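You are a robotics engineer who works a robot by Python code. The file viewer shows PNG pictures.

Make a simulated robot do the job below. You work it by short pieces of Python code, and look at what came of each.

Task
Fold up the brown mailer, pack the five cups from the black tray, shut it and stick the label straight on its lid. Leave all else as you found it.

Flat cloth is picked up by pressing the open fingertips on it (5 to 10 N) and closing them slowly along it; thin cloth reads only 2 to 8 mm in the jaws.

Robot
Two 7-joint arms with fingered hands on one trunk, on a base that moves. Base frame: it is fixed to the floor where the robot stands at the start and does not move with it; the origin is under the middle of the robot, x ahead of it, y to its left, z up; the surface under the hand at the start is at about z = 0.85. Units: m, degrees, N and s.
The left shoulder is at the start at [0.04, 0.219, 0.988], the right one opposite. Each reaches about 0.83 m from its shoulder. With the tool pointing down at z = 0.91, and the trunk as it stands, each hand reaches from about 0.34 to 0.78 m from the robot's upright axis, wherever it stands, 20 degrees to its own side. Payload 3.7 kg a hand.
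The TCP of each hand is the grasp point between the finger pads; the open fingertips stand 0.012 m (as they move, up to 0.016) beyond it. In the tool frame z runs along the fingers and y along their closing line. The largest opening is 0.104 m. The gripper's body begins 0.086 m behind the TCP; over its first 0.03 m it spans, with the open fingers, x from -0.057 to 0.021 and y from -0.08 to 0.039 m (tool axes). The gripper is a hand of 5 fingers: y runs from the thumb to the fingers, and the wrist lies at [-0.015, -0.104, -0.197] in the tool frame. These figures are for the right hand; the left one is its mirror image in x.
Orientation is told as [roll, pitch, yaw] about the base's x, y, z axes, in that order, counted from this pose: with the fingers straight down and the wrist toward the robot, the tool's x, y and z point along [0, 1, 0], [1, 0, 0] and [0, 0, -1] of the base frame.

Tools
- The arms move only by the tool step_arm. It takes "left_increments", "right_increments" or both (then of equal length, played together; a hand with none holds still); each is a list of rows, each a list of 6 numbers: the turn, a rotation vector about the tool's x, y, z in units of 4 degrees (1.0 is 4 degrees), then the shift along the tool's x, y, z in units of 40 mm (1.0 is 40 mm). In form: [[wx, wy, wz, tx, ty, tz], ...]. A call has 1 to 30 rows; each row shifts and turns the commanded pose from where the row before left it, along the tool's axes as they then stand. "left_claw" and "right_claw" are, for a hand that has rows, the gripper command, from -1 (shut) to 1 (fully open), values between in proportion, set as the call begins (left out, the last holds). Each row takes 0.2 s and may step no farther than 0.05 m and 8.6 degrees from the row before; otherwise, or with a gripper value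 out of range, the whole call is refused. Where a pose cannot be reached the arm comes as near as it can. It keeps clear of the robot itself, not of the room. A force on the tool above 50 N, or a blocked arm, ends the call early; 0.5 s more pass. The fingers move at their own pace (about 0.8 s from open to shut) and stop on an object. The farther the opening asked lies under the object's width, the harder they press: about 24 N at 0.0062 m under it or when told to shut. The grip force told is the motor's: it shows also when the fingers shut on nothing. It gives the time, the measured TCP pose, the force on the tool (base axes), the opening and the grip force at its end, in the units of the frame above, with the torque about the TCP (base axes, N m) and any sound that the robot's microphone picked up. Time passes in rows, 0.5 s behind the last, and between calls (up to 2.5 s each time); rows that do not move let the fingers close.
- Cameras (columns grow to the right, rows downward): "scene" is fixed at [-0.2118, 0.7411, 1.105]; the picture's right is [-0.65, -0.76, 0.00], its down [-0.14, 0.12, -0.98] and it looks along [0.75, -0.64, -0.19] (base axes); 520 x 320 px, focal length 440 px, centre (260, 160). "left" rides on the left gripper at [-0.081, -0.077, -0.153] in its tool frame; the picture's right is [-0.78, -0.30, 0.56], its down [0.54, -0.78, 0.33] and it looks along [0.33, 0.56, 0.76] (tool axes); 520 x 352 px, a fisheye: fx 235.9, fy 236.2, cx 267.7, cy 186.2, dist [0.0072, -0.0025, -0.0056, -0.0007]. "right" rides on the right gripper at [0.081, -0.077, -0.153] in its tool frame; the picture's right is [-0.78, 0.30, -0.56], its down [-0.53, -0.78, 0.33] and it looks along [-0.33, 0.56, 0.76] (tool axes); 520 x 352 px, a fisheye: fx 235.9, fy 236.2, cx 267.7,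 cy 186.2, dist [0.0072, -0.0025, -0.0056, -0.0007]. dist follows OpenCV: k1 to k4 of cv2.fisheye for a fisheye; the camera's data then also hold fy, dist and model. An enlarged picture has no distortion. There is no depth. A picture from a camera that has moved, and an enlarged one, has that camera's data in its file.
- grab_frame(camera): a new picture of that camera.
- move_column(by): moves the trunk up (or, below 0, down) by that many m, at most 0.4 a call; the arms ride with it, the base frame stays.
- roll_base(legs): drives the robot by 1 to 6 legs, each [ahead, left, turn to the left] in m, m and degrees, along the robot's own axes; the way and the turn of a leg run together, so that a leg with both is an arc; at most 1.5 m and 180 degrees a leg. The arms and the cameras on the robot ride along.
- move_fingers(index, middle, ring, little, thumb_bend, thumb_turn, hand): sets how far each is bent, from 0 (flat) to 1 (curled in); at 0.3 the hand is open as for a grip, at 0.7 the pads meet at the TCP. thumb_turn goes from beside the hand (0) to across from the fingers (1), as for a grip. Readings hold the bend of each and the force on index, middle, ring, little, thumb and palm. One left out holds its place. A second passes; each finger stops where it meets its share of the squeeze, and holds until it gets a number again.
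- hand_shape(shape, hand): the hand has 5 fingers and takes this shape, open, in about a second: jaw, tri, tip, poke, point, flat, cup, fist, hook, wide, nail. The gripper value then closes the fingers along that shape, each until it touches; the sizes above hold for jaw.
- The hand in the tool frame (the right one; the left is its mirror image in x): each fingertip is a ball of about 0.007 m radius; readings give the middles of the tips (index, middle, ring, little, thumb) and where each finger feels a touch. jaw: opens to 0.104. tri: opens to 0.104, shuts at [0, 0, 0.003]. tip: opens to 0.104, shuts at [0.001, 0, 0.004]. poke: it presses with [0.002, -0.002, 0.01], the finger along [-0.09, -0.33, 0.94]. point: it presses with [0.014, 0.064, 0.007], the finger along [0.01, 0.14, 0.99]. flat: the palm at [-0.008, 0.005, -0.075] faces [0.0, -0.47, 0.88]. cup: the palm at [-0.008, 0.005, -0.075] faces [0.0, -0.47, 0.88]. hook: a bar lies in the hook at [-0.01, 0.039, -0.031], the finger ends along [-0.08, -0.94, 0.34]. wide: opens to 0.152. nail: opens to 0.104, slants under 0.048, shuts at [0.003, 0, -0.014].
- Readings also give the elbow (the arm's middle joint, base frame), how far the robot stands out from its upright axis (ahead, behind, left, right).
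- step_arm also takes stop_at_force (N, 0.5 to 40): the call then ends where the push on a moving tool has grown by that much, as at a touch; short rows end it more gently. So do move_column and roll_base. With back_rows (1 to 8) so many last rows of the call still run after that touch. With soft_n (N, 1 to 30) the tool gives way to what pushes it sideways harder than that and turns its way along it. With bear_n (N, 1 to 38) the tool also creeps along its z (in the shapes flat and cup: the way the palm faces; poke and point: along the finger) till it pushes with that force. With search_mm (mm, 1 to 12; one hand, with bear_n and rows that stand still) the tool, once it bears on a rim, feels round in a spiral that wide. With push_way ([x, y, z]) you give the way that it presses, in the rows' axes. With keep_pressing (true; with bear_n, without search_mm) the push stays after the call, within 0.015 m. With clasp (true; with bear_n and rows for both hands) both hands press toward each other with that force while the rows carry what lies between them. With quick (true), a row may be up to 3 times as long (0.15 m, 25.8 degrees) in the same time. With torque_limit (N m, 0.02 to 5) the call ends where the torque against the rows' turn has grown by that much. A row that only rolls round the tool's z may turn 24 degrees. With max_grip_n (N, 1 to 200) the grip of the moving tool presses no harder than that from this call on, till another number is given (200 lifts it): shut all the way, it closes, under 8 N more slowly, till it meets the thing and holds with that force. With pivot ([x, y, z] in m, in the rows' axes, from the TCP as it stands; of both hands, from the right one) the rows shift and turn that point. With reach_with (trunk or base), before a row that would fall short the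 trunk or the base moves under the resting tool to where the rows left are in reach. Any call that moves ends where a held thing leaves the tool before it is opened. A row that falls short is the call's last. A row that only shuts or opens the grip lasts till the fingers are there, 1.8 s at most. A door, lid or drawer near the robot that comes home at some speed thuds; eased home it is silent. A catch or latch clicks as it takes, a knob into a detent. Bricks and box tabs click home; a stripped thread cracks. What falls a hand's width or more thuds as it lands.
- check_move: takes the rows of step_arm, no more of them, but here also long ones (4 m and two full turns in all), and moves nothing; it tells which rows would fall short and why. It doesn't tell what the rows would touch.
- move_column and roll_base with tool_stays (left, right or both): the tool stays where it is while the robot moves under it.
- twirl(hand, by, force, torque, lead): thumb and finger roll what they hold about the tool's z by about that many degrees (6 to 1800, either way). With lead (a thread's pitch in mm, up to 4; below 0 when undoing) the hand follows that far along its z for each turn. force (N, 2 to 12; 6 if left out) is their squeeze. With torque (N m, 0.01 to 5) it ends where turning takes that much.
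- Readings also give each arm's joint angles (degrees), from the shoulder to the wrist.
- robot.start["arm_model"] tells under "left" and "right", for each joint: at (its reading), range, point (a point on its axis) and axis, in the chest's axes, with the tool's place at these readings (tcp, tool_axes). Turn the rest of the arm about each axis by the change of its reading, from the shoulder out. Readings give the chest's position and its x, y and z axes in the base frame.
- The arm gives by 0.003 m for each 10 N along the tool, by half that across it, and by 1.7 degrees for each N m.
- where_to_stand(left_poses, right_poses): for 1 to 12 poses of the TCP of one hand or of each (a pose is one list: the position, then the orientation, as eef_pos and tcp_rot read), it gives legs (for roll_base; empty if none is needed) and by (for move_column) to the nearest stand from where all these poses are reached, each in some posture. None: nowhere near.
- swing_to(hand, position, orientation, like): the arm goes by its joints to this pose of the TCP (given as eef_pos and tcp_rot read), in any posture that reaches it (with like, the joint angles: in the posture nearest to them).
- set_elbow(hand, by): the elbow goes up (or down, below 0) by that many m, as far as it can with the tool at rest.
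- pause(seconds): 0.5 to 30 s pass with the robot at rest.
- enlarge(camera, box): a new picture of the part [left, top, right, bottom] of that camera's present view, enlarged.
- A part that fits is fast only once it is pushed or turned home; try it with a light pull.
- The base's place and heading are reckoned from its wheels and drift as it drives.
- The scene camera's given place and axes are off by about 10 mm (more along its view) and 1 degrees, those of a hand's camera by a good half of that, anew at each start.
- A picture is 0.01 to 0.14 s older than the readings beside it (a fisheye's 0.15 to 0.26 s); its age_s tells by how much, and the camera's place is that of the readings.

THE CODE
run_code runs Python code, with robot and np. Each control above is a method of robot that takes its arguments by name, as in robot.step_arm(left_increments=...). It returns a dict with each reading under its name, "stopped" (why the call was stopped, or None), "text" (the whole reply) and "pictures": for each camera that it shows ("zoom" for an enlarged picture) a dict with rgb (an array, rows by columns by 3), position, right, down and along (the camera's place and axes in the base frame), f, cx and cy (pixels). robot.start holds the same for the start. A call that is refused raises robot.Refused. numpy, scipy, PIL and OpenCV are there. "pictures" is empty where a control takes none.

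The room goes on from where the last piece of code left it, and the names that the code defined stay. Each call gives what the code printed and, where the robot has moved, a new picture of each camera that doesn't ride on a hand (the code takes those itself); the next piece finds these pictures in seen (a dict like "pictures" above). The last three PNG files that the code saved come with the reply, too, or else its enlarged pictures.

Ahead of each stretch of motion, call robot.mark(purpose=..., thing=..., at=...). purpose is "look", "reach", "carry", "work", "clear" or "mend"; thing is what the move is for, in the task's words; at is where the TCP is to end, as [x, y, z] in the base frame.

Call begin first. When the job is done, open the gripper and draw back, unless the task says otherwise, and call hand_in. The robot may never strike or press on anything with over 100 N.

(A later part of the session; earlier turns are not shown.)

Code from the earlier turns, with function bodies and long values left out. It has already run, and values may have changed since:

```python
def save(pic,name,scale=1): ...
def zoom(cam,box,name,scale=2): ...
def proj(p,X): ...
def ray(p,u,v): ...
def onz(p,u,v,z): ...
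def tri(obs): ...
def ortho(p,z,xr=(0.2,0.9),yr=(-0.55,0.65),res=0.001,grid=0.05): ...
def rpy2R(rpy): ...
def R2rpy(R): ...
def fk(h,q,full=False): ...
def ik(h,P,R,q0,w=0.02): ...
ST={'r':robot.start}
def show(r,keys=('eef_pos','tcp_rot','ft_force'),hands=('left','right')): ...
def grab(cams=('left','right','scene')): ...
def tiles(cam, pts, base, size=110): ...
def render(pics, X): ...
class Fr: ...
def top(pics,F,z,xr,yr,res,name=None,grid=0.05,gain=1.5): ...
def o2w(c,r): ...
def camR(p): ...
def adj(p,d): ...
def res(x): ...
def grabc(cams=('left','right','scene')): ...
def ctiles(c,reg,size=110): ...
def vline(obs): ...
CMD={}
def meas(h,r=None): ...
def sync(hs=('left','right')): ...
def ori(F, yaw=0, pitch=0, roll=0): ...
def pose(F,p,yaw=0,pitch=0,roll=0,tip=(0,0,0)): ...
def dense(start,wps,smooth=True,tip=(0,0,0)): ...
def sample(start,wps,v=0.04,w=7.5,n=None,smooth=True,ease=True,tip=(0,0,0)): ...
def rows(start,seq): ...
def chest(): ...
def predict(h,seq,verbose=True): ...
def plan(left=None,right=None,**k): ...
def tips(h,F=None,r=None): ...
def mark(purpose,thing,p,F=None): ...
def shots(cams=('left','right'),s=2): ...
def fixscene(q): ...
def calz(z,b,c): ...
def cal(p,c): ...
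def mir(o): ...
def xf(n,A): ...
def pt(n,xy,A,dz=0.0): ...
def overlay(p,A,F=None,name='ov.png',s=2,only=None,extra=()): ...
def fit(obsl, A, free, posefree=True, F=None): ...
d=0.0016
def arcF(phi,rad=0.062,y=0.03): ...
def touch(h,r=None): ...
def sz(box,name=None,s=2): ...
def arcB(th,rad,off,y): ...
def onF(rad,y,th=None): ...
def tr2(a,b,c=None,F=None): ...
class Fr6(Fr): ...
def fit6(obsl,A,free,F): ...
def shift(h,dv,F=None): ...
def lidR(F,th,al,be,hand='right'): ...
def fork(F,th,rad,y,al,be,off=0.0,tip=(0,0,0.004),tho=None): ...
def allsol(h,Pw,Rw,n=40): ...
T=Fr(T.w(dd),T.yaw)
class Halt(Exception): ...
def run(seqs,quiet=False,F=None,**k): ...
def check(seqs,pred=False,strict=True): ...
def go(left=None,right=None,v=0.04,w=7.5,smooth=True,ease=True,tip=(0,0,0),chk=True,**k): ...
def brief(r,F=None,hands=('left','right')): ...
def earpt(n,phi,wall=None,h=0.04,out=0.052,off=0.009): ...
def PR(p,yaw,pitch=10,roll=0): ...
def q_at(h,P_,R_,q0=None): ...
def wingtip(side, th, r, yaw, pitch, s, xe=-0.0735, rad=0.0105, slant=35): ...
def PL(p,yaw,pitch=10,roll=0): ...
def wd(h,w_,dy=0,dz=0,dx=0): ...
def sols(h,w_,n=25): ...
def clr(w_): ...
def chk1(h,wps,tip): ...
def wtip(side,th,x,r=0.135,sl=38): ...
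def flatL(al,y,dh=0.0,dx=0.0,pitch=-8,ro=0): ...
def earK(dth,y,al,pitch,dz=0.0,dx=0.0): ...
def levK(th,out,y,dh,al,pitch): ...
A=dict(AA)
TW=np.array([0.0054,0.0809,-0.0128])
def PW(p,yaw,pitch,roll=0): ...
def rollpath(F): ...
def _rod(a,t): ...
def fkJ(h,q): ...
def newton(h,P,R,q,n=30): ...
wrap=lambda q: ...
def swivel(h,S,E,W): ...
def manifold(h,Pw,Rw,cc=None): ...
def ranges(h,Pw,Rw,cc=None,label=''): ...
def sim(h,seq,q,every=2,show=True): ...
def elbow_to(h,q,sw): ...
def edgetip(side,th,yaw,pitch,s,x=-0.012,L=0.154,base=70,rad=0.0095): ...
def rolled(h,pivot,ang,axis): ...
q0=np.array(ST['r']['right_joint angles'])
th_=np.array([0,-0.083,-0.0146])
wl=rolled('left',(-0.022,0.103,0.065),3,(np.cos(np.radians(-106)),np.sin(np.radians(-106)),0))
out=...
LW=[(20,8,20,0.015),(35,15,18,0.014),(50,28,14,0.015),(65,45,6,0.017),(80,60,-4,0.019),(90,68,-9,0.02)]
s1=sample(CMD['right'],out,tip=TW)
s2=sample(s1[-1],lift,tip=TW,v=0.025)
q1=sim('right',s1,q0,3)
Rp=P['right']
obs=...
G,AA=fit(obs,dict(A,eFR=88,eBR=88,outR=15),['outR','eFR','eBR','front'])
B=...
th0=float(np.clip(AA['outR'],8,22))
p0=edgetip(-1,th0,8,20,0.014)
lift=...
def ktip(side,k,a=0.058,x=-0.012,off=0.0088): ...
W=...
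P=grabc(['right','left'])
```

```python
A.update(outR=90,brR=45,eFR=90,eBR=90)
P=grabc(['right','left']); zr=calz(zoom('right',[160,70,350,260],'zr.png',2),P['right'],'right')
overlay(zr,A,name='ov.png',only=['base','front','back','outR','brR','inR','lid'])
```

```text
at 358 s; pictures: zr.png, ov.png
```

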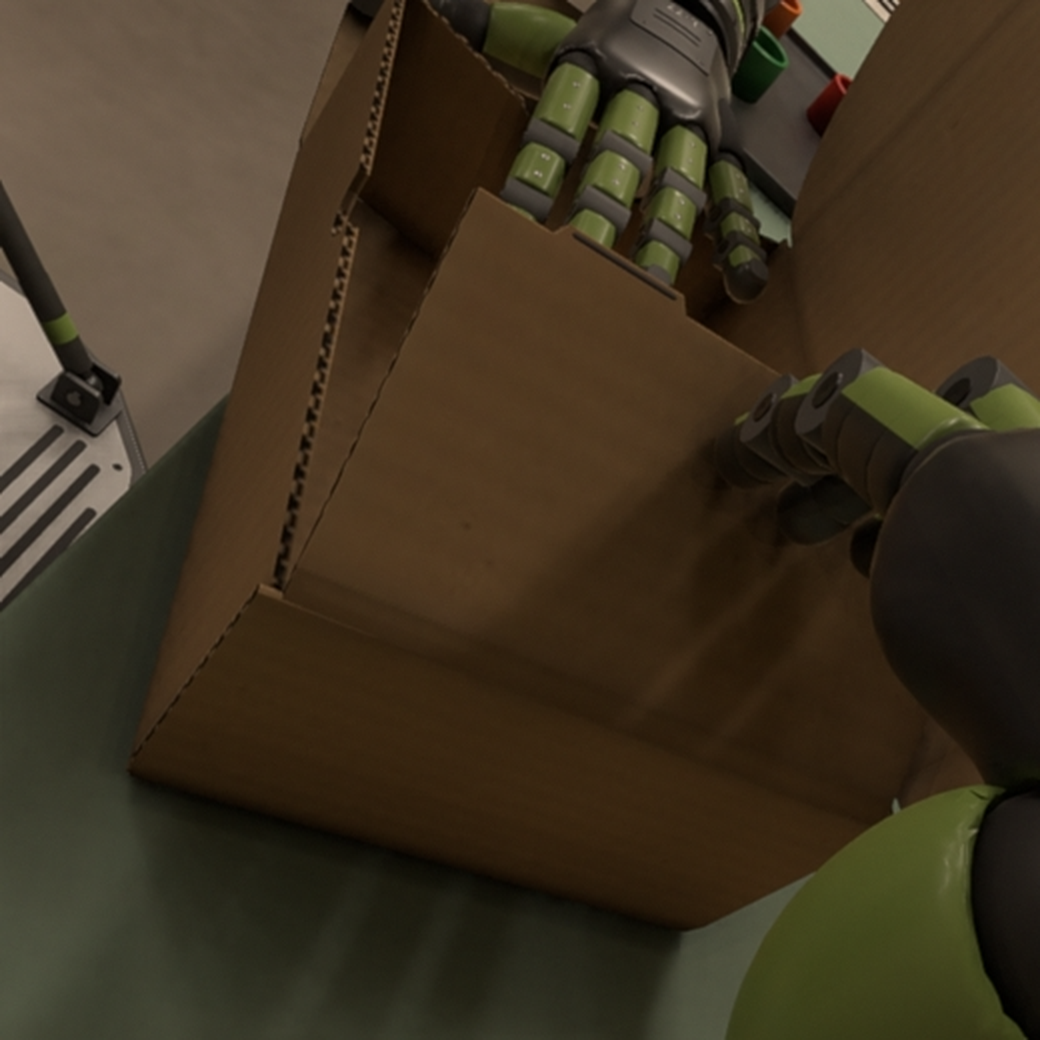

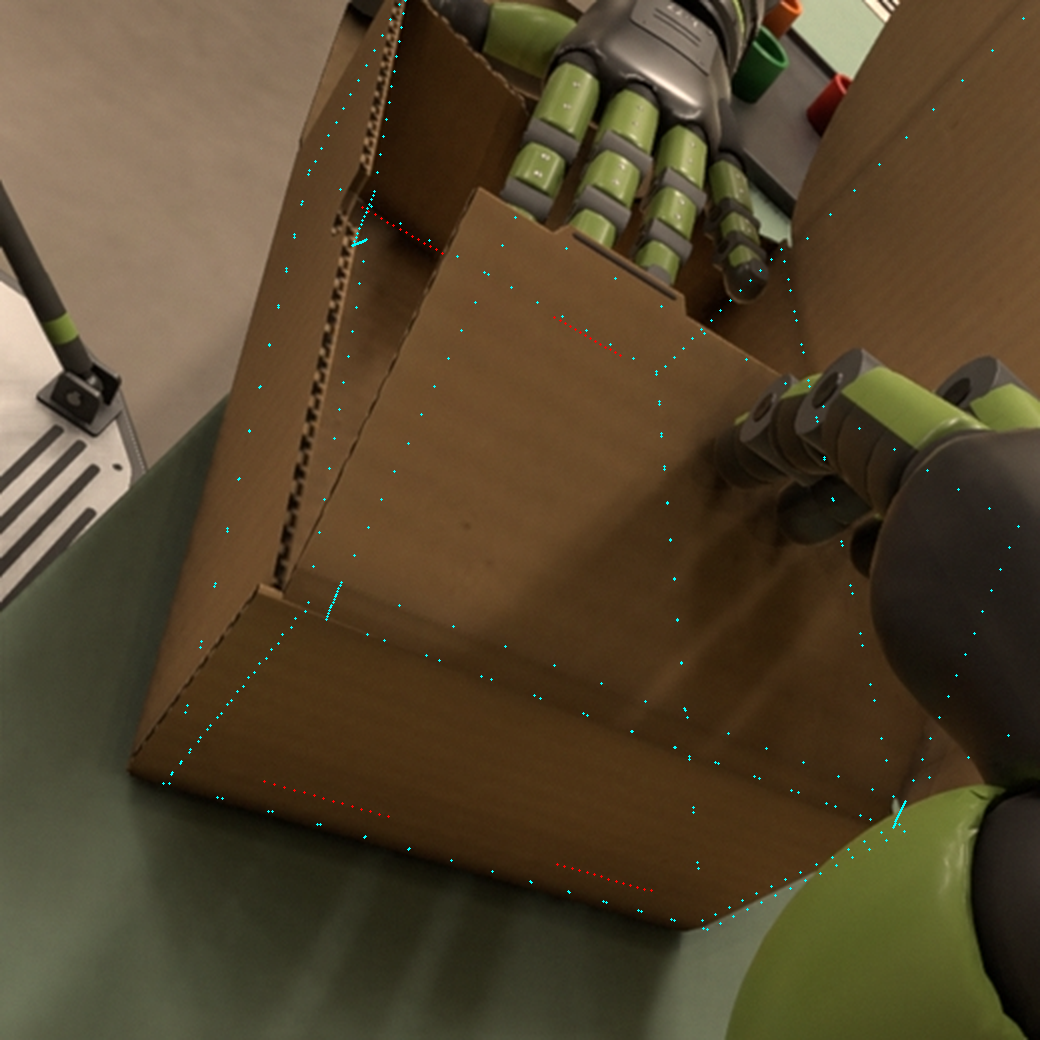

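```python
L=P['left']
obs=[(zr,(130,772),'outR',(-0.0785,-0.1212),-d),(zr,(685,930),'outR',(0.0785,-0.1212),-d),(zr,(259,592),'outR',(-0.0785,-0.1955),-d),(zr,(478,187),'inR',(-0.0712,-0.274),-d),
(zr,(349,229),'front',(-0.151,-0.01),0),(zr,(364,171),'front',(-0.151,0.01),0),(zr,(300,148),'base',(-0.0785,0.1187),0),(zr,(790,243),'back',(0.1505,0.1187),0),
(L,(517,146),'front',(-0.151,0.1187),0),(L,(384,572),'base',(0.0785,0.1212),0),(L,(448,146),'inR',(-0.0712,-0.274),0),(L,(58,232),'lid',(0.3025,0.106),d),(L,(253,218),'lid',(0.3025,-0.106),d)]
G6,AA=fit6(obs,A,['front','back','outR','brR'],B)
G,AA2=fit(obs,A,['front','back','outR','brR'])
overlay(zr,AA2,F=G,name='ov.png',only=['base','front','back','outR','brR','inR','lid'])
```

```text
origin in T [-0.0566 -0.0097  0.0037] ypr in T [20.1 -0.5 -0.1] {'front': 91.3, 'back': 87.1, 'outR': 87.8, 'brR': 48.7} res [1.1 3.2 0.8 1.1 3.2 0.6 3.2 1.7 1.6 1.5 3.6 3.3 2.4]
origin in T [-0.0572 -0.007   0.    ] yaw in T 20.08 {'front': 90.8, 'back': 88.1, 'outR': 88.5, 'brR': 45.6} res [2.  1.5 0.7 1.9 2.2 0.8 4.2 4.7 1.1 5.8 2.3 4.5 5.5]
at 358 s; pictures: ov.png
```

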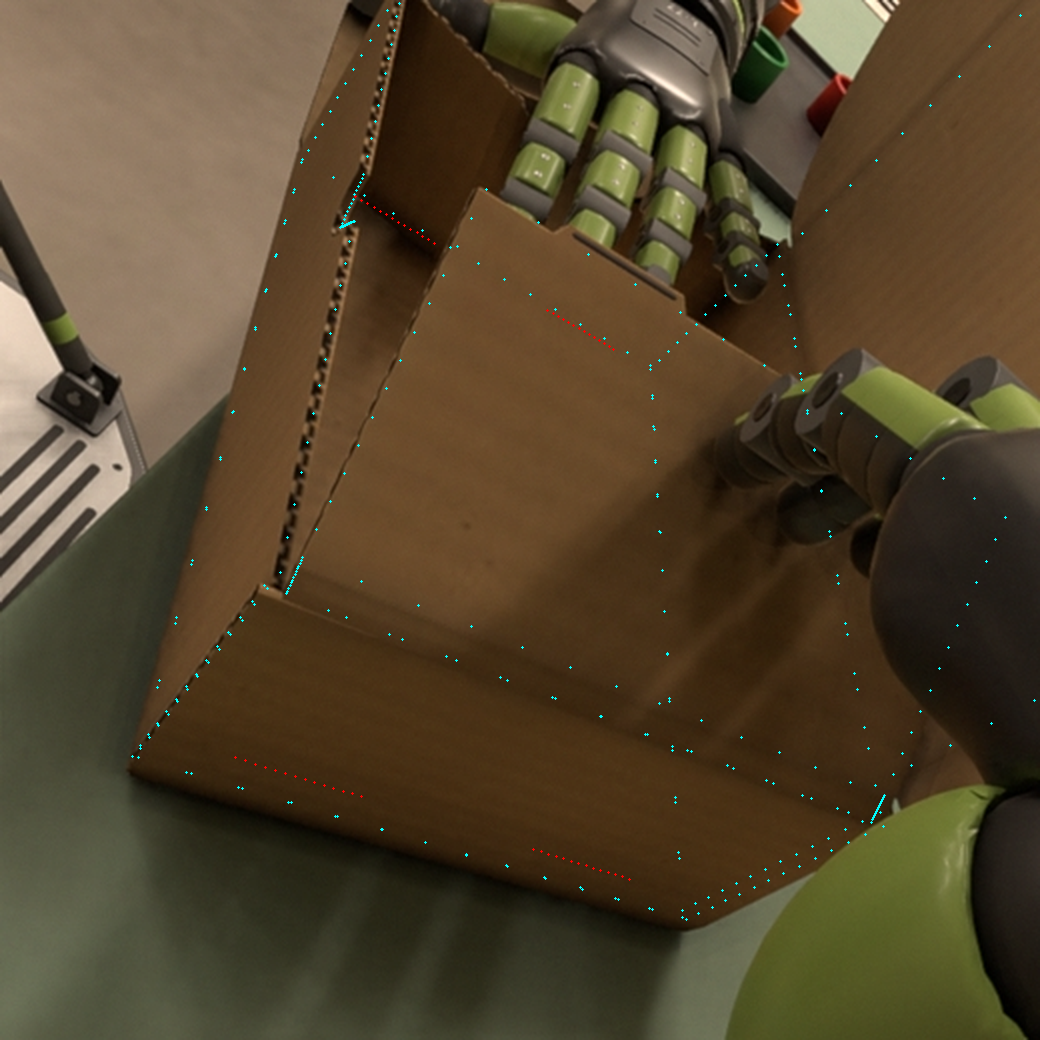

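```python
B=Fr(T.w([-0.057,-0.008,0]),T.yaw+20.1); A.update(front=91,back=88,outR=89,brR=47)
def itip(op,side=1): return np.array([side*0.006,np.interp(op,[0,0.104,0.125,0.152],[0.007,0.059,0.069,0.0815]),np.interp(op,[0,0.066,0.104,0.125,0.152],[0.004,0.005,0.003,-0.004,-0.0143])])
def kstep(h,k,op,yaw,pit,a=0.056,dz=0.004,other=None,n=2,x=-0.012):
    side=-1 if h=='right' else 1
    w=pose(B,ktip(side,k,a,x=x)+[0,0,dz],yaw,pit,0,tip=itip(op,-side))
    kw={h:[w]}; 
    if other is not None: kw['left' if h=='right' else 'right']=[other]
    sq=plan(**kw,n=n,ease=False)
    r=run(sq,quiet=True,F=B,**{h+'_claw':op/0.076-1})
    t=tips(h); print('k',k,'open',r[h+'_opening'],'ff',r[h+'_finger forces'],'F',np.round(B.R.T@np.array(r[h+'_ft_force']),1),'index',t[0],'want',np.round(ktip(side,k,a,x=x),4),'thumb',t[4],'other',r[('left' if h=='right' else 'right')+'_finger forces'],[l for l in r['text'].split('\n') if 'sound' in l or 'click' in l])
    return r
mark('work','right inner wall of the brown mailer',(-0.015,-0.1,0.08))
r=kstep('right',58,0.122,77,-13)
r=kstep('right',70,0.094,80,-15)
r=kstep('right',82,0.069,82,-19,other=shift('left',[0,0,0.002]))
brief(r,B); print(touch('left'),touch('right')); print(tips('right'))
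P=grabc(['right','left']); zr=calz(zoom('right',[130,70,350,270],'zr.png',2),P['right'],'right'); overlay(zr,dict(A,brR=82),name='ov.png',only=['base','front','back','outR','brR','inR','lid']); save(P['left'],'left.png',2)
```

```text
k 58 open 0.1266 ff [2.4, 0.0, 0.0, 0.0, 0.0, 0.1] F [ 0.  -0.5  1.4] index [-0.0115 -0.0817  0.1142] want [-0.012  -0.0784  0.113 ] thumb [-0.0342 -0.2054  0.085 ] other [2.6, 0.0, 0.1, 5.1, 0.0, 0.0] []
k 70 open 0.0906 ff [0.1, 2.3, 0.1, 0.1, 0.0, 0.0] F [-0.6 -1.4  1.9] index [-0.0148 -0.0713  0.107 ] want [-0.012  -0.0716  0.1033] thumb [-0.0276 -0.1716  0.0796] other [2.2, 0.0, 0.0, 5.2, 0.0, 0.0] []
k 82 open 0.0657 ff [0.0, 2.2, 0.1, 0.1, 0.0, 0.1] F [0.4 1.  1.9] index [-0.0128 -0.0623  0.0977] want [-0.012  -0.067   0.0924] thumb [-0.0173 -0.1376  0.073 ] other [1.4, 0.0, 0.0, 2.5, 0.0, 0.0] []
t 361.2 stopped: None
  left tcp [ 0.0048  0.1006 -0.0061] ypr [-106.9  -36.     8.4] F [0.6 1.2 3.9] ff [1.4, 0.0, 0.0, 2.5, 0.0, 0.0] open 0.1471 err [0.2 1.3 1.9] elbow [-0.217  0.559  0.137]
  right tcp [-0.0133 -0.1089  0.0865] ypr [ 81.6 -19.1   1.1] F [0.4 1.  1.9] ff [0.0, 2.2, 0.1, 0.1, 0.0, 0.1] open 0.0657 err [-1.6 -0.7 -1. ] elbow [-0.247 -0.208  0.352]
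[[-0.0182, 0.099, 0.0619], None, None, [0.0475, 0.1074, 0.0712], None] [None, [0.0014, -0.0685, 0.0878], None, None, None]
[[-0.0128 -0.0623  0.0977]
 [ 0.0035 -0.072   0.0959]
 [ 0.0202 -0.0722  0.1   ]
 [ 0.0349 -0.0786  0.1118]
 [-0.0173 -0.1376  0.073 ]]
at 361 s; pictures: scene, zr.png, ov.png, left.png
```

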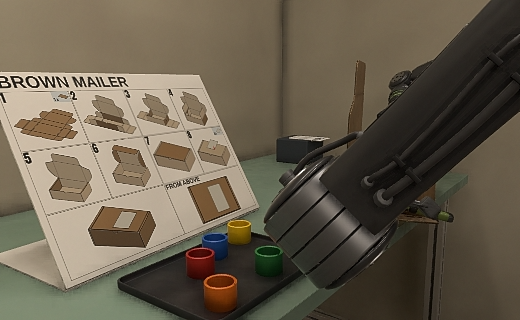

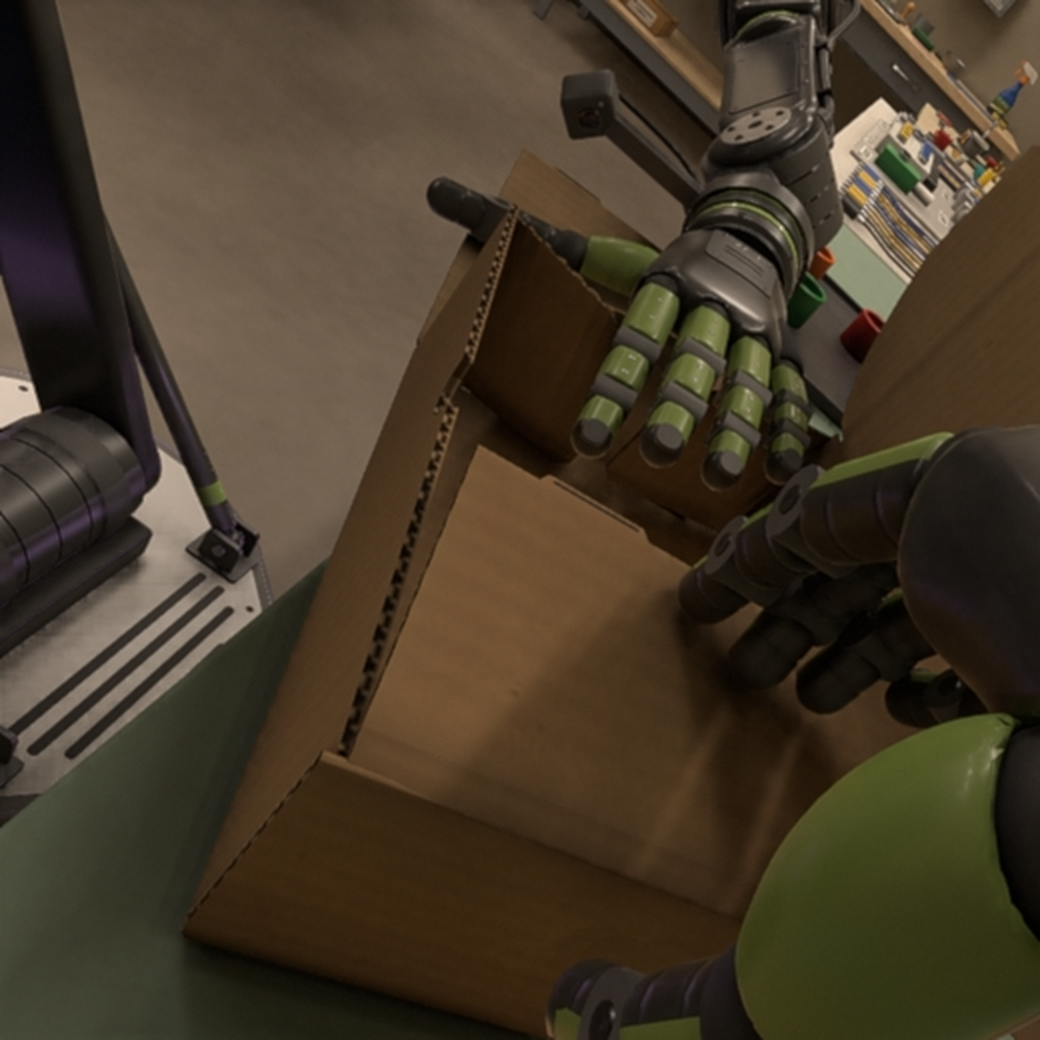

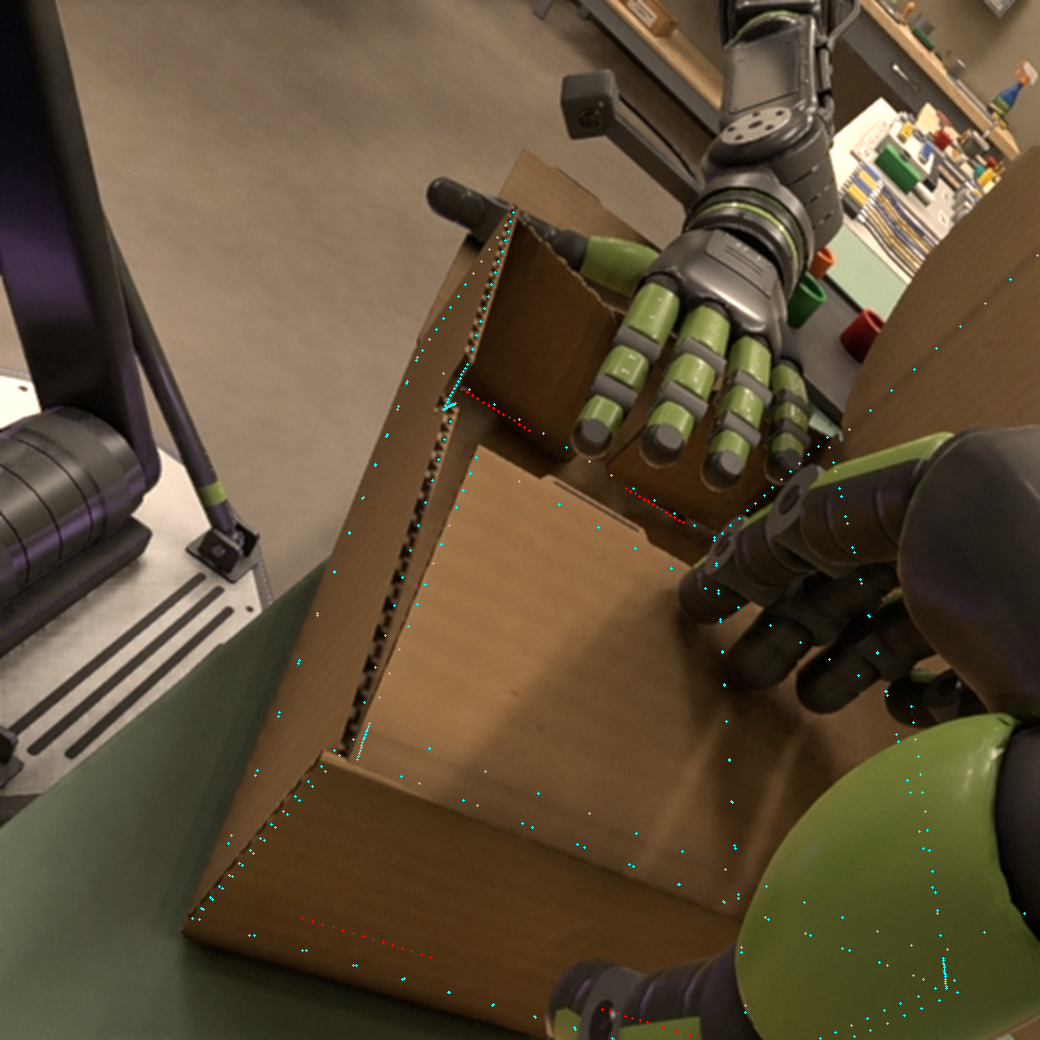

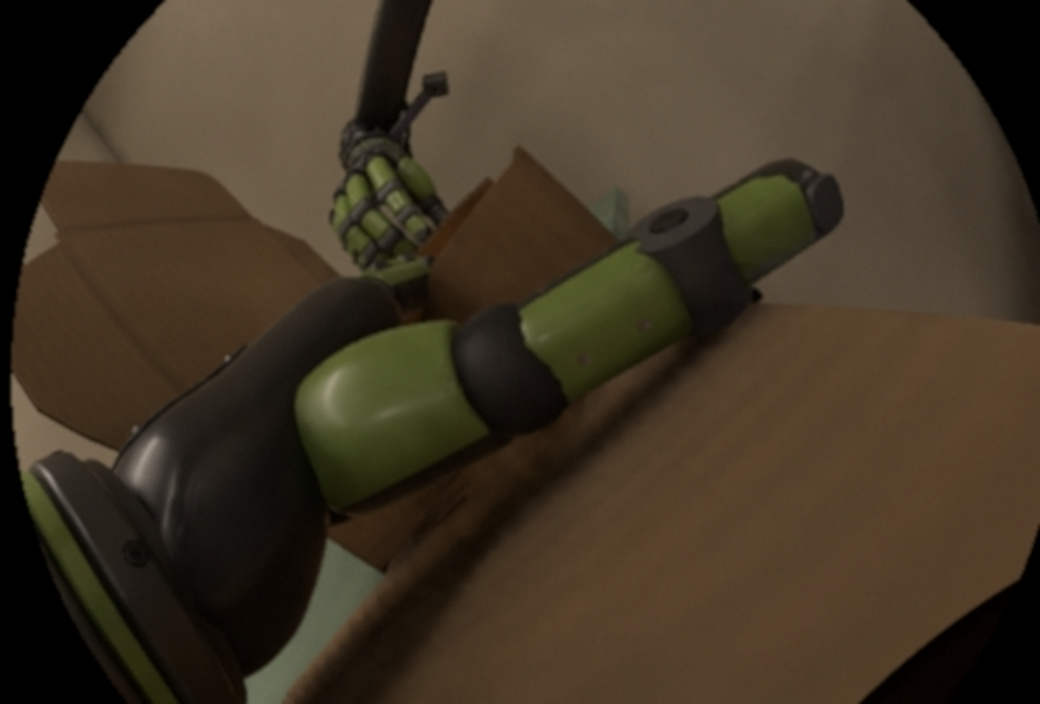

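```python
print(r['right_fingertips'])
def tstep(h,ty,tz,op,yaw,pit,other=None,n=2,x=-0.010,**k):
    side=-1 if h=='right' else 1
    w=pose(B,(x,side*ty,tz),yaw,pit,0,tip=(0,-(op/2+0.0065),0.003))
    kw={h:[w]}
    if other is not None: kw['left' if h=='right' else 'right']=[other]
    r=run(plan(**kw,n=n,ease=False),quiet=True,F=B,**{h+'_claw':op/0.076-1},**k)
    t=tips(h); print('open',r[h+'_opening'],'ff',r[h+'_finger forces'],'F',np.round(B.R.T@np.array(r[h+'_ft_force']),1),'index',t[0],'mid',t[1],'thumb',t[4],'other',r[('left' if h=='right' else 'right')+'_finger forces'],[l for l in r['text'].split('\n') if 'sound' in l or 'click' in l or 'heard' in l])
    return r
r=tstep('right',0.1308,0.0635,0.061,85,-11,other=shift('left',[0,0,0.0015]),n=3)
print(touch('right'))
P=grabc(['right','left']); zr=calz(zoom('right',[130,70,350,270],'zr.png',2),P['right'],'right')
```

```text
[[0.0063, 0.0473, 0.0046], [-0.0113, 0.0399, 0.0036], [-0.0278, 0.0434, 0.0002], [-0.043, 0.0433, -0.0126], [-0.0003, -0.0318, 0.0033]]
open 0.0626 ff [0.1, 3.0, 0.0, 0.0, 0.1, 0.1] F [-0.1 -0.   3.2] index [-0.011  -0.0557  0.0755] mid [ 0.006  -0.0585  0.0757] thumb [-0.011  -0.1334  0.0615] other [0.0, 0.1, 0.0, 5.2, 0.0, 0.1] []
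[None, [0.0104, -0.0593, 0.068], None, None, None]
at 363 s; pictures: scene, zr.png
```

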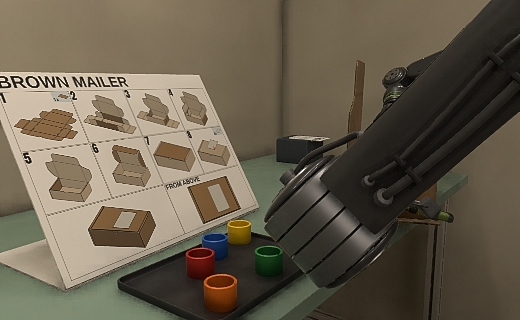

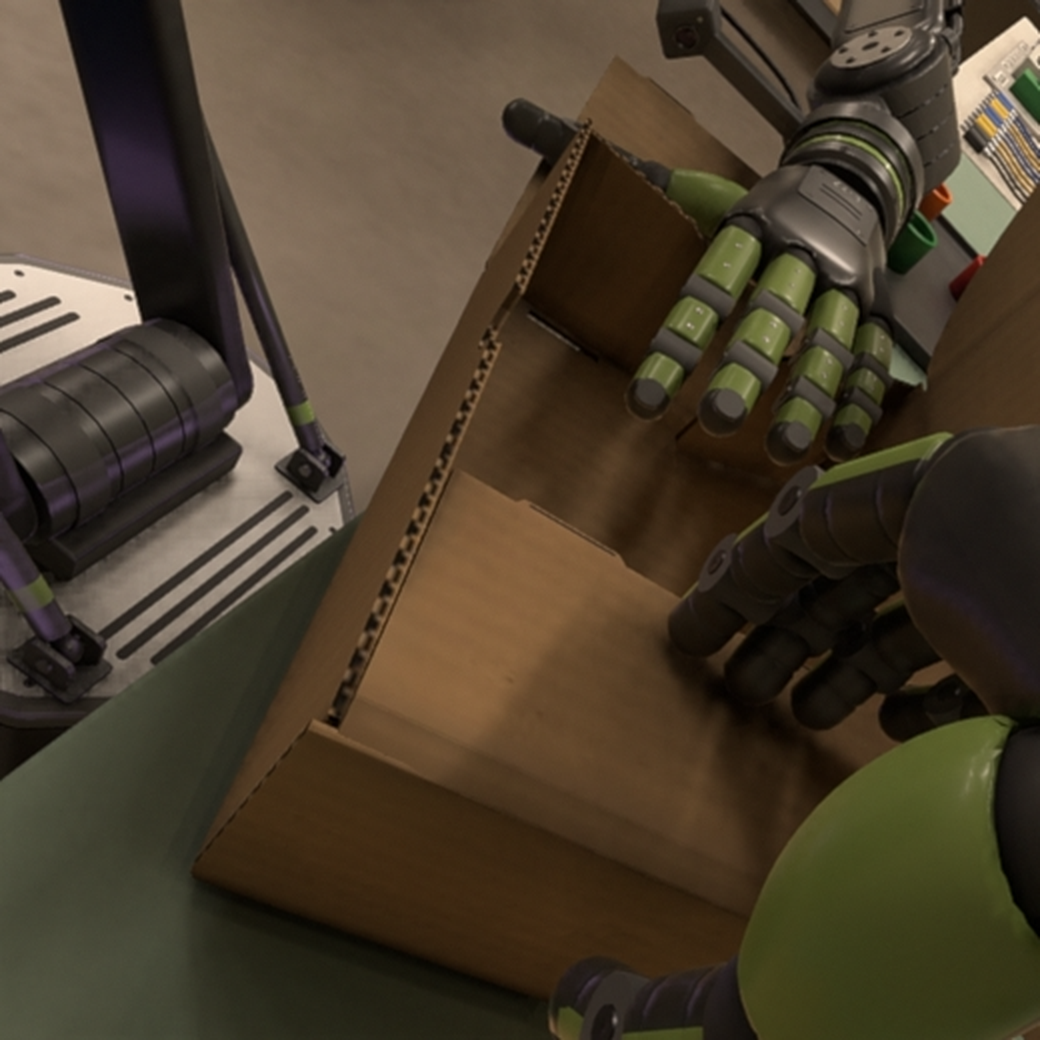

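```python
r=tstep('right',0.1290,0.055,0.050,87,0,n=3)
r=tstep('right',0.1295,0.043,0.034,88,4,n=2)
r=tstep('right',0.1300,0.034,0.022,89,3,n=2)
brief(r,B); print(touch('right'),touch('left'))
P=grabc(['right','left']); zr=calz(zoom('right',[130,70,350,270],'zr.png',2),P['right'],'right'); save(P['left'],'left.png',2)
```

```text
open 0.0501 ff [0.0, 1.8, 0.1, 0.1, 0.0, 0.0] F [0.  0.2 0.9] index [-0.0144 -0.0649  0.0531] mid [ 0.0024 -0.0652  0.0538] thumb [-0.0118 -0.1298  0.0544] other [0.1, 0.0, 0.0, 2.4, 0.0, 0.3] []
t 365.1 stopped: stopped in row 2 (left hand): the held thing left the tool; the commanded pose is now the measured one
  left tcp [ 0.0056  0.099  -0.0064] ypr [-107.   -35.8    8.9] F [-0.5  0.9  1.4] ff [0.0, 0.0, 0.1, 1.2, 0.0, 0.6] open 0.1468 err [ 1.  -0.2  0.1] elbow [-0.218  0.56   0.136]
  right tcp [-0.0106 -0.1006  0.0481] ypr [87.6  1.8  1. ] F [-0.6  0.4  1.7] ff [1.7, 0.0, 0.1, 0.0, 0.9, 0.1] open 0.0421 err [0. 0. 0.] elbow [-0.257 -0.211  0.365]
  !! stopped in row 2 (left hand): the held thing left the tool; the commanded pose is now the measured one
Traceback (most recent call last):
  File "code175", line 2, in <module>
    r=tstep('right',0.1295,0.043,0.034,88,4,n=2)
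  File "code174", line 7, in tstep
    r=run(plan(**kw,n=n,ease=False),quiet=True,F=B,**{h+'_claw':op/0.076-1},**k)
  File "code59", line 13, in run
    brief(r,F); raise Halt('stopped or short')
                ^^^^^^^^^^^^^^^^^^^^^^^^^^^^^^
Halt: stopped or short
at 365 s; pictures: scene
```

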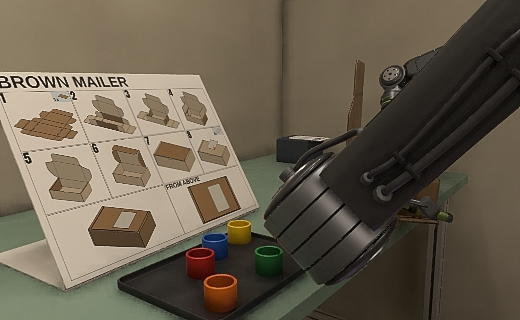

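```python
sync()
r=tstep('right',0.1300,0.042,0.032,88,4,n=2)
r=tstep('right',0.1303,0.035,0.022,89,3,n=2)
brief(r,B); print(touch('right'),touch('left'))
P=grabc(['right','left']); zr=calz(zoom('right',[130,70,350,270],'zr.png',2),P['right'],'right'); save(P['left'],'left.png',2)
```

```text
open 0.0332 ff [2.0, 0.5, 0.1, 0.1, 0.0, 0.0] F [0.2 1.8 1.9] index [-0.0132 -0.0869  0.0419] mid [ 0.0038 -0.0855  0.0414] thumb [-0.0092 -0.1267  0.0458] other [0.0, 0.1, 0.0, 2.4, 0.1, 0.5] []
t 367.9 stopped: stopped in row 2 (left hand): the held thing left the tool; the commanded pose is now the measured one
  left tcp [ 0.0055  0.0989 -0.0047] ypr [-107.2  -35.7    9.2] F [-0.6 -0.2  2.2] ff [0.1, 0.0, 0.0, 2.1, 0.1, 0.1] open 0.1468 err [-0.1 -0.1  1.7] elbow [-0.217  0.557  0.138]
  right tcp [-0.008  -0.1082  0.0451] ypr [88.   4.1 -0.4] F [-0.2  1.2  0.3] ff [1.3, 0.2, 0.7, 0.1, 2.2, 0.0] open 0.0298 err [0. 0. 0.] elbow [-0.259 -0.214  0.367]
  !! stopped in row 2 (left hand): the held thing left the tool; the commanded pose is now the measured one
Traceback (most recent call last):
  File "code176", line 3, in <module>
    r=tstep('right',0.1303,0.035,0.022,89,3,n=2)
  File "code174", line 7, in tstep
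    r=run(plan(**kw,n=n,ease=False),quiet=True,F=B,**{h+'_claw':op/0.076-1},**k)
  File "code59", line 13, in run
    brief(r,F); raise Halt('stopped or short')
                ^^^^^^^^^^^^^^^^^^^^^^^^^^^^^^
Halt: stopped or short
at 368 s; pictures: scene
```

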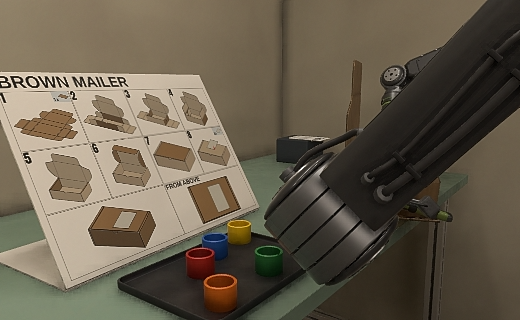

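```python
sync()
mark('clear','left ears of the brown mailer',B.l(CMD['left'][0])+[0,0.004,0.016])
tgt=shift('left',[0,0.004,0.016],B)
for i in range(3):
    try:
        r=go(left=[tgt],F=B,v=0.01,quiet=True); break
    except Halt: sync()
mark('work','right inner wall of the brown mailer',(-0.008,-0.116,0.035))
r=tstep('right',0.1303,0.035,0.020,89,3,n=2)
brief(r,B); print(touch('right'),touch('left'))
P=grabc(['right','left']); zr=calz(zoom('right',[130,70,350,270],'zr.png',2),P['right'],'right'); save(P['left'],'left.png',2)
```

```text
open 0.0211 ff [5.3, 2.5, 1.2, 0.0, 4.2, 0.1] F [ 0.3  2.8 10.7] index [-0.0152 -0.0935  0.0381] mid [ 0.0023 -0.0927  0.0382] thumb [-0.0108 -0.1258  0.0416] other [0.1, 0.0, 0.0, 0.0, 0.0, 0.0] []
t 370.5 stopped: None
  left tcp [0.0043 0.1053 0.0117] ypr [-107.1  -35.8    8.9] F [-0.   0.1  0.2] ff [0.1, 0.0, 0.0, 0.0, 0.0, 0.0] open 0.1468 err [-1.2  2.4  0.4] elbow [-0.224  0.563  0.134]
  right tcp [-0.0093 -0.1112  0.0429] ypr [89.   2.8 -0.3] F [ 0.3  2.8 10.7] ff [5.3, 2.5, 1.2, 0.0, 4.2, 0.1] open 0.0211 err [0.4 2.4 5.8] elbow [-0.255 -0.214  0.362]
[[-0.0154, -0.0975, 0.0371], [0.0022, -0.0969, 0.0355], [0.0178, -0.0981, 0.0405], None, [-0.0107, -0.1195, 0.0408]] None
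at 370 s; pictures: scene, zr.png, left.png
```

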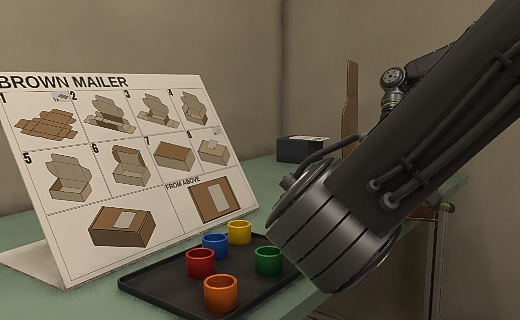

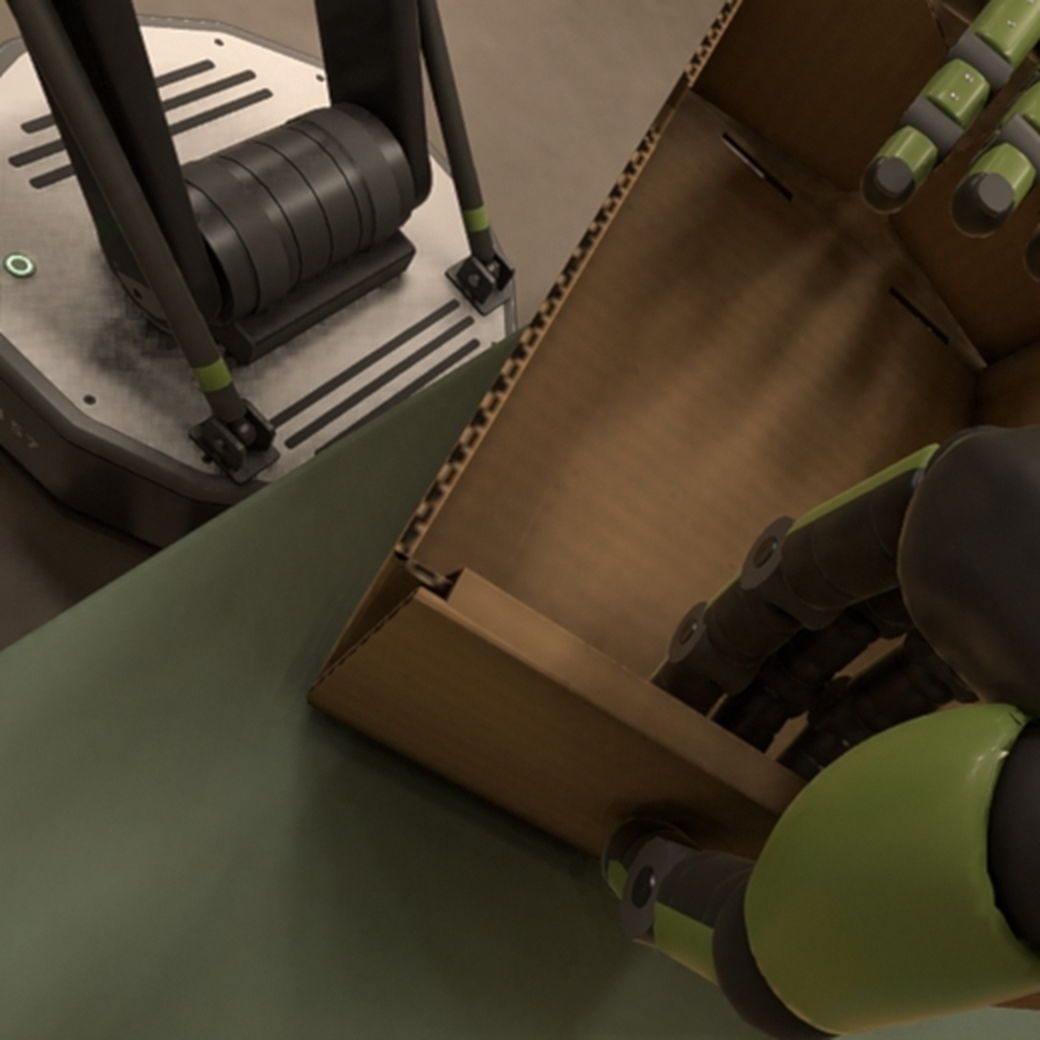

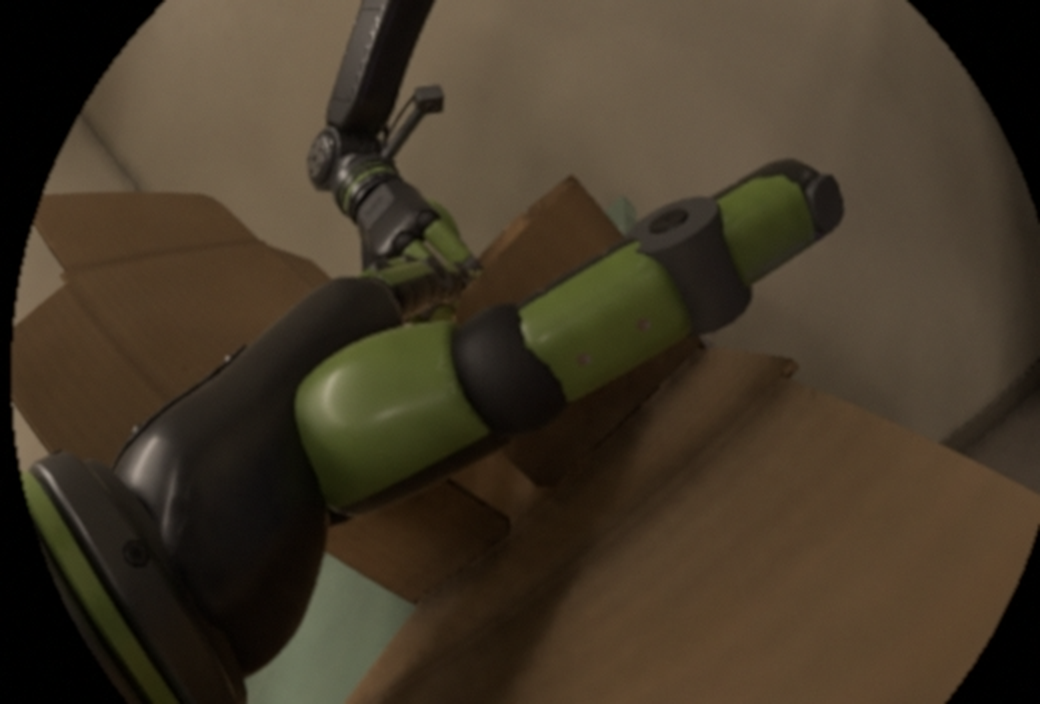

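```python
w=pose(B,(-0.0095,-0.1135,0.0445),89,1,0)
r=run(plan(right=[pose(B,(-0.0095,-0.1125,0.0445),89,2,0)],n=1),F=B,quiet=True)
print(r['right_finger forces'],B.R.T@np.array(r['right_ft_force']))
r=run(plan(right=[w],n=3,ease=False),F=B,right_claw=-1.0)
print(touch('right')); print(r['text'])
P=grabc(['right','left']); zr=calz(zoom('right',[130,70,350,270],'zr.png',2),P['right'],'right')
```

```text
[1.8, 0.6, 0.3, 0.1, 3.1, 0.1] [-0.891   0.0777 -0.3   ]
t 372.2 stopped: None
  left tcp [0.0032 0.104  0.0119] ypr [-107.1  -35.8    8.9] F [ 1.  -0.9  0.5] ff [0.0, 0.0, 0.0, 0.0, 0.0, 0.0] open 0.1468 err [-2.3  1.   0.6] elbow [-0.219  0.564  0.134]
  right tcp [-0.01   -0.1143  0.0455] ypr [89.2  0.9  0. ] F [-0.1 -0.3 -0.6] ff [12.7, 4.3, 2.2, 0.0, 19.3, 0.0] open 0.0155 err [-0.5 -0.8  1. ] elbow [-0.251 -0.21   0.363]
[[-0.0163, -0.1033, 0.0418], [0.0013, -0.1037, 0.0408], [0.0176, -0.1044, 0.0445], None, [-0.0111, -0.1201, 0.0436]]
clock: 372.2
left_eef_pos: [0.2508, 0.0258, 0.8619]
left_tcp_rot: [8.9, -35.8, -75.6]
left_ft_force: [1.3, -0.2, 0.5]
left_ft_torque: [0.01, 0.01, 0.03]
left_opening: 0.1468
left_grip_force: 0.0
left_shape: fingers
left_bend: [0.12, 0.0, 0.0, 0.0, 0.33, 0.02]
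left_finger forces: [0.0, 0.0, 0.0, 0.0, 0.0, 0.0]
left_fingertips: [[-0.0086, 0.0848, -0.0113], [0.0112, 0.1059, -0.0201], [0.033, 0.0983, -0.0238], [0.0534, 0.0765, -0.037], [-0.1084, -0.0253, -0.0786]]
left_joint angles: [40.0, 10.7, -79.9, 90.2, 68.1, -17.1, -35.8]
left_elbow: [0.0298, 0.4639, 0.9837]
right_eef_pos: [0.3537, -0.1672, 0.8955]
right_tcp_rot: [0.0, 0.9, 120.8]
right_ft_force: [0.1, -0.3, -0.6]
right_ft_torque: [0.06, 0.03, 0.06]
right_opening: 0.0155
right_grip_force: 24.5
right_shape: wide
right_bend: [0.64, 0.63, 0.64, 0.66, 0.65, 1.0]
right_finger forces: [12.7, 4.3, 2.2, 0.0, 19.3, 0.0]
right_fingertips: [[0.0058, 0.0145, 0.0044], [-0.0113, 0.017, 0.0037], [-0.0269, 0.0155, -0.0003], [-0.0427, 0.0159, -0.0119], [0.0016, -0.0114, 0.0021]]
right_touch: [[0.0064, 0.011, 0.0035], [-0.0112, 0.0108, 0.0045], [-0.0275, 0.0103, 0.0008], -, [0.001, -0.0058, 0.002]]
right_joint angles: [88.0, 70.9, -112.5, 73.5, 132.3, -78.7, -115.2]
right_elbow: [0.1519, -0.3007, 1.2133]
right joints allow a turn about the tool's z of: [80.0, -90.0]
trunk travel left (down, up): [-0.461, 0.011]
robot x, y, heading: [-0.1445, 0.1474, 15.2]
stands out: [0.481, 0.297, 0.318, 0.584]
chest position: [-0.1385, 0.1467, 1.224]
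chest axes: [[0.9638, 0.2665, -0.0019], [-0.2665, 0.9638, 0.0024], [0.0025, -0.0018, 1.0]]
stops so far: 2
at 372 s; pictures: scene, zr.png
```

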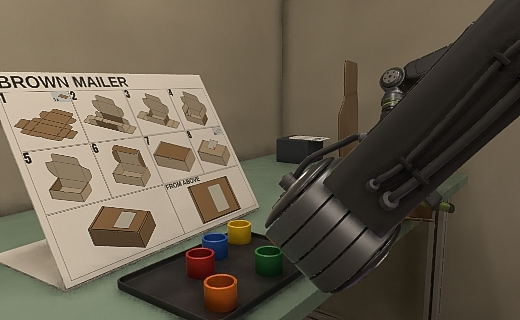

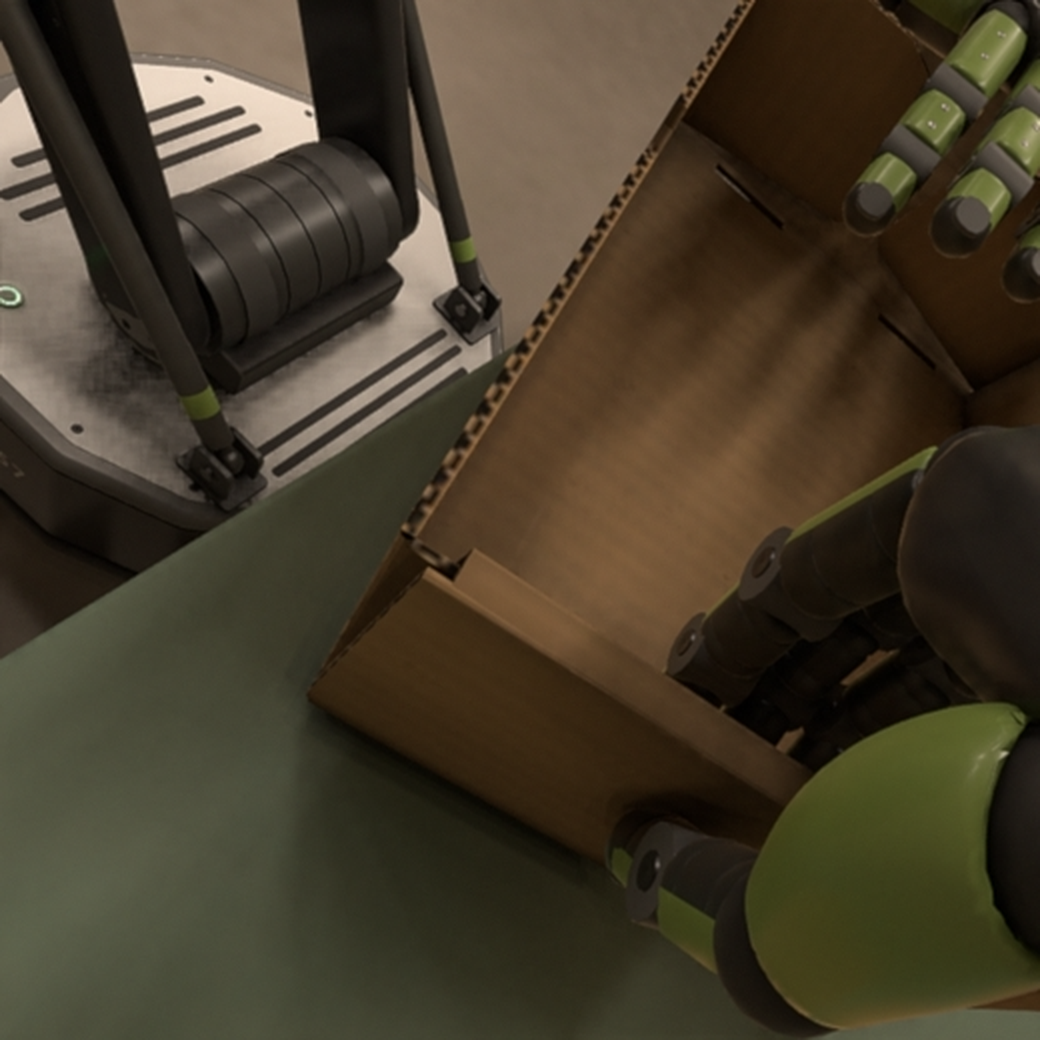

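```python
TML=np.array([0.0215,0.1059,-0.0201])
print(B.l(CMD['left'][0]+CMD['left'][1]@TML))
W=[pose(B,(-0.005,0.06,0.12),-103,-25,5,tip=TML),pose(B,(-0.008,0.12,0.125),-92,5,0,tip=TML)]
sq=plan(left=W,tip=TML); sim('left',sq['left'],np.array(ST['r']['left_joint angles']))
mark('reach','left ears of the brown mailer',B.l(W[-1][0]))
r=go(left=W,tip=TML,F=B)
P=shots(['left'])
uv=proj(P['left'],B.w(np.array([[0,-0.11,0.03]])))[0]; print(uv)
zl=calz(zoom('left',[int(uv[0]-55),max(0,int(uv[1]-55)),int(uv[0]+55),max(0,int(uv[1]-55))+110],'zl.png',2),P['left'],'left')
```

```text
[0.0013 0.0284 0.092 ]
0 [ 38.  12. -75.  96.  58. -26. -26.] elb [-0.231  0.569  0.131] wr [-0.122  0.296  0.137] sw -49  
2 [ 39.  14. -69. 112.  44. -53.  -4.] elb [-0.227  0.579  0.136] wr [-0.149  0.309  0.22 ] sw -45  
4 [ 45.  11. -68. 119.  44. -76.  10.] elb [-0.2    0.565  0.158] wr [-0.167  0.301  0.282] sw -47  
6 [ 51.   6. -68. 120.  49. -90.  18.] elb [-0.176  0.542  0.179] wr [-0.172  0.284  0.32 ] sw -48  
t 374.8 stopped: None
  left tcp [-0.0274  0.2287  0.1142] ypr [-91.9   4.8   0.2] F [ 0.1  0.2 -0.1] ff [0.0, 0.0, 0.1, 0.0, 0.1, 0.0] open 0.1468 err [-1.7  0.7 -0. ] elbow [-0.176  0.547  0.176]
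  right tcp [-0.0101 -0.1146  0.0453] ypr [89.1  1.1  0. ] F [-0.6 -0.1  0.2] ff [12.4, 3.8, 1.0, 1.1, 18.5, 0.0] open 0.0113 err [-0.6 -1.1  0.8] elbow [-0.251 -0.21   0.363]
[214.8587  87.4735]
at 375 s; pictures: scene, left.png, zl.png
```

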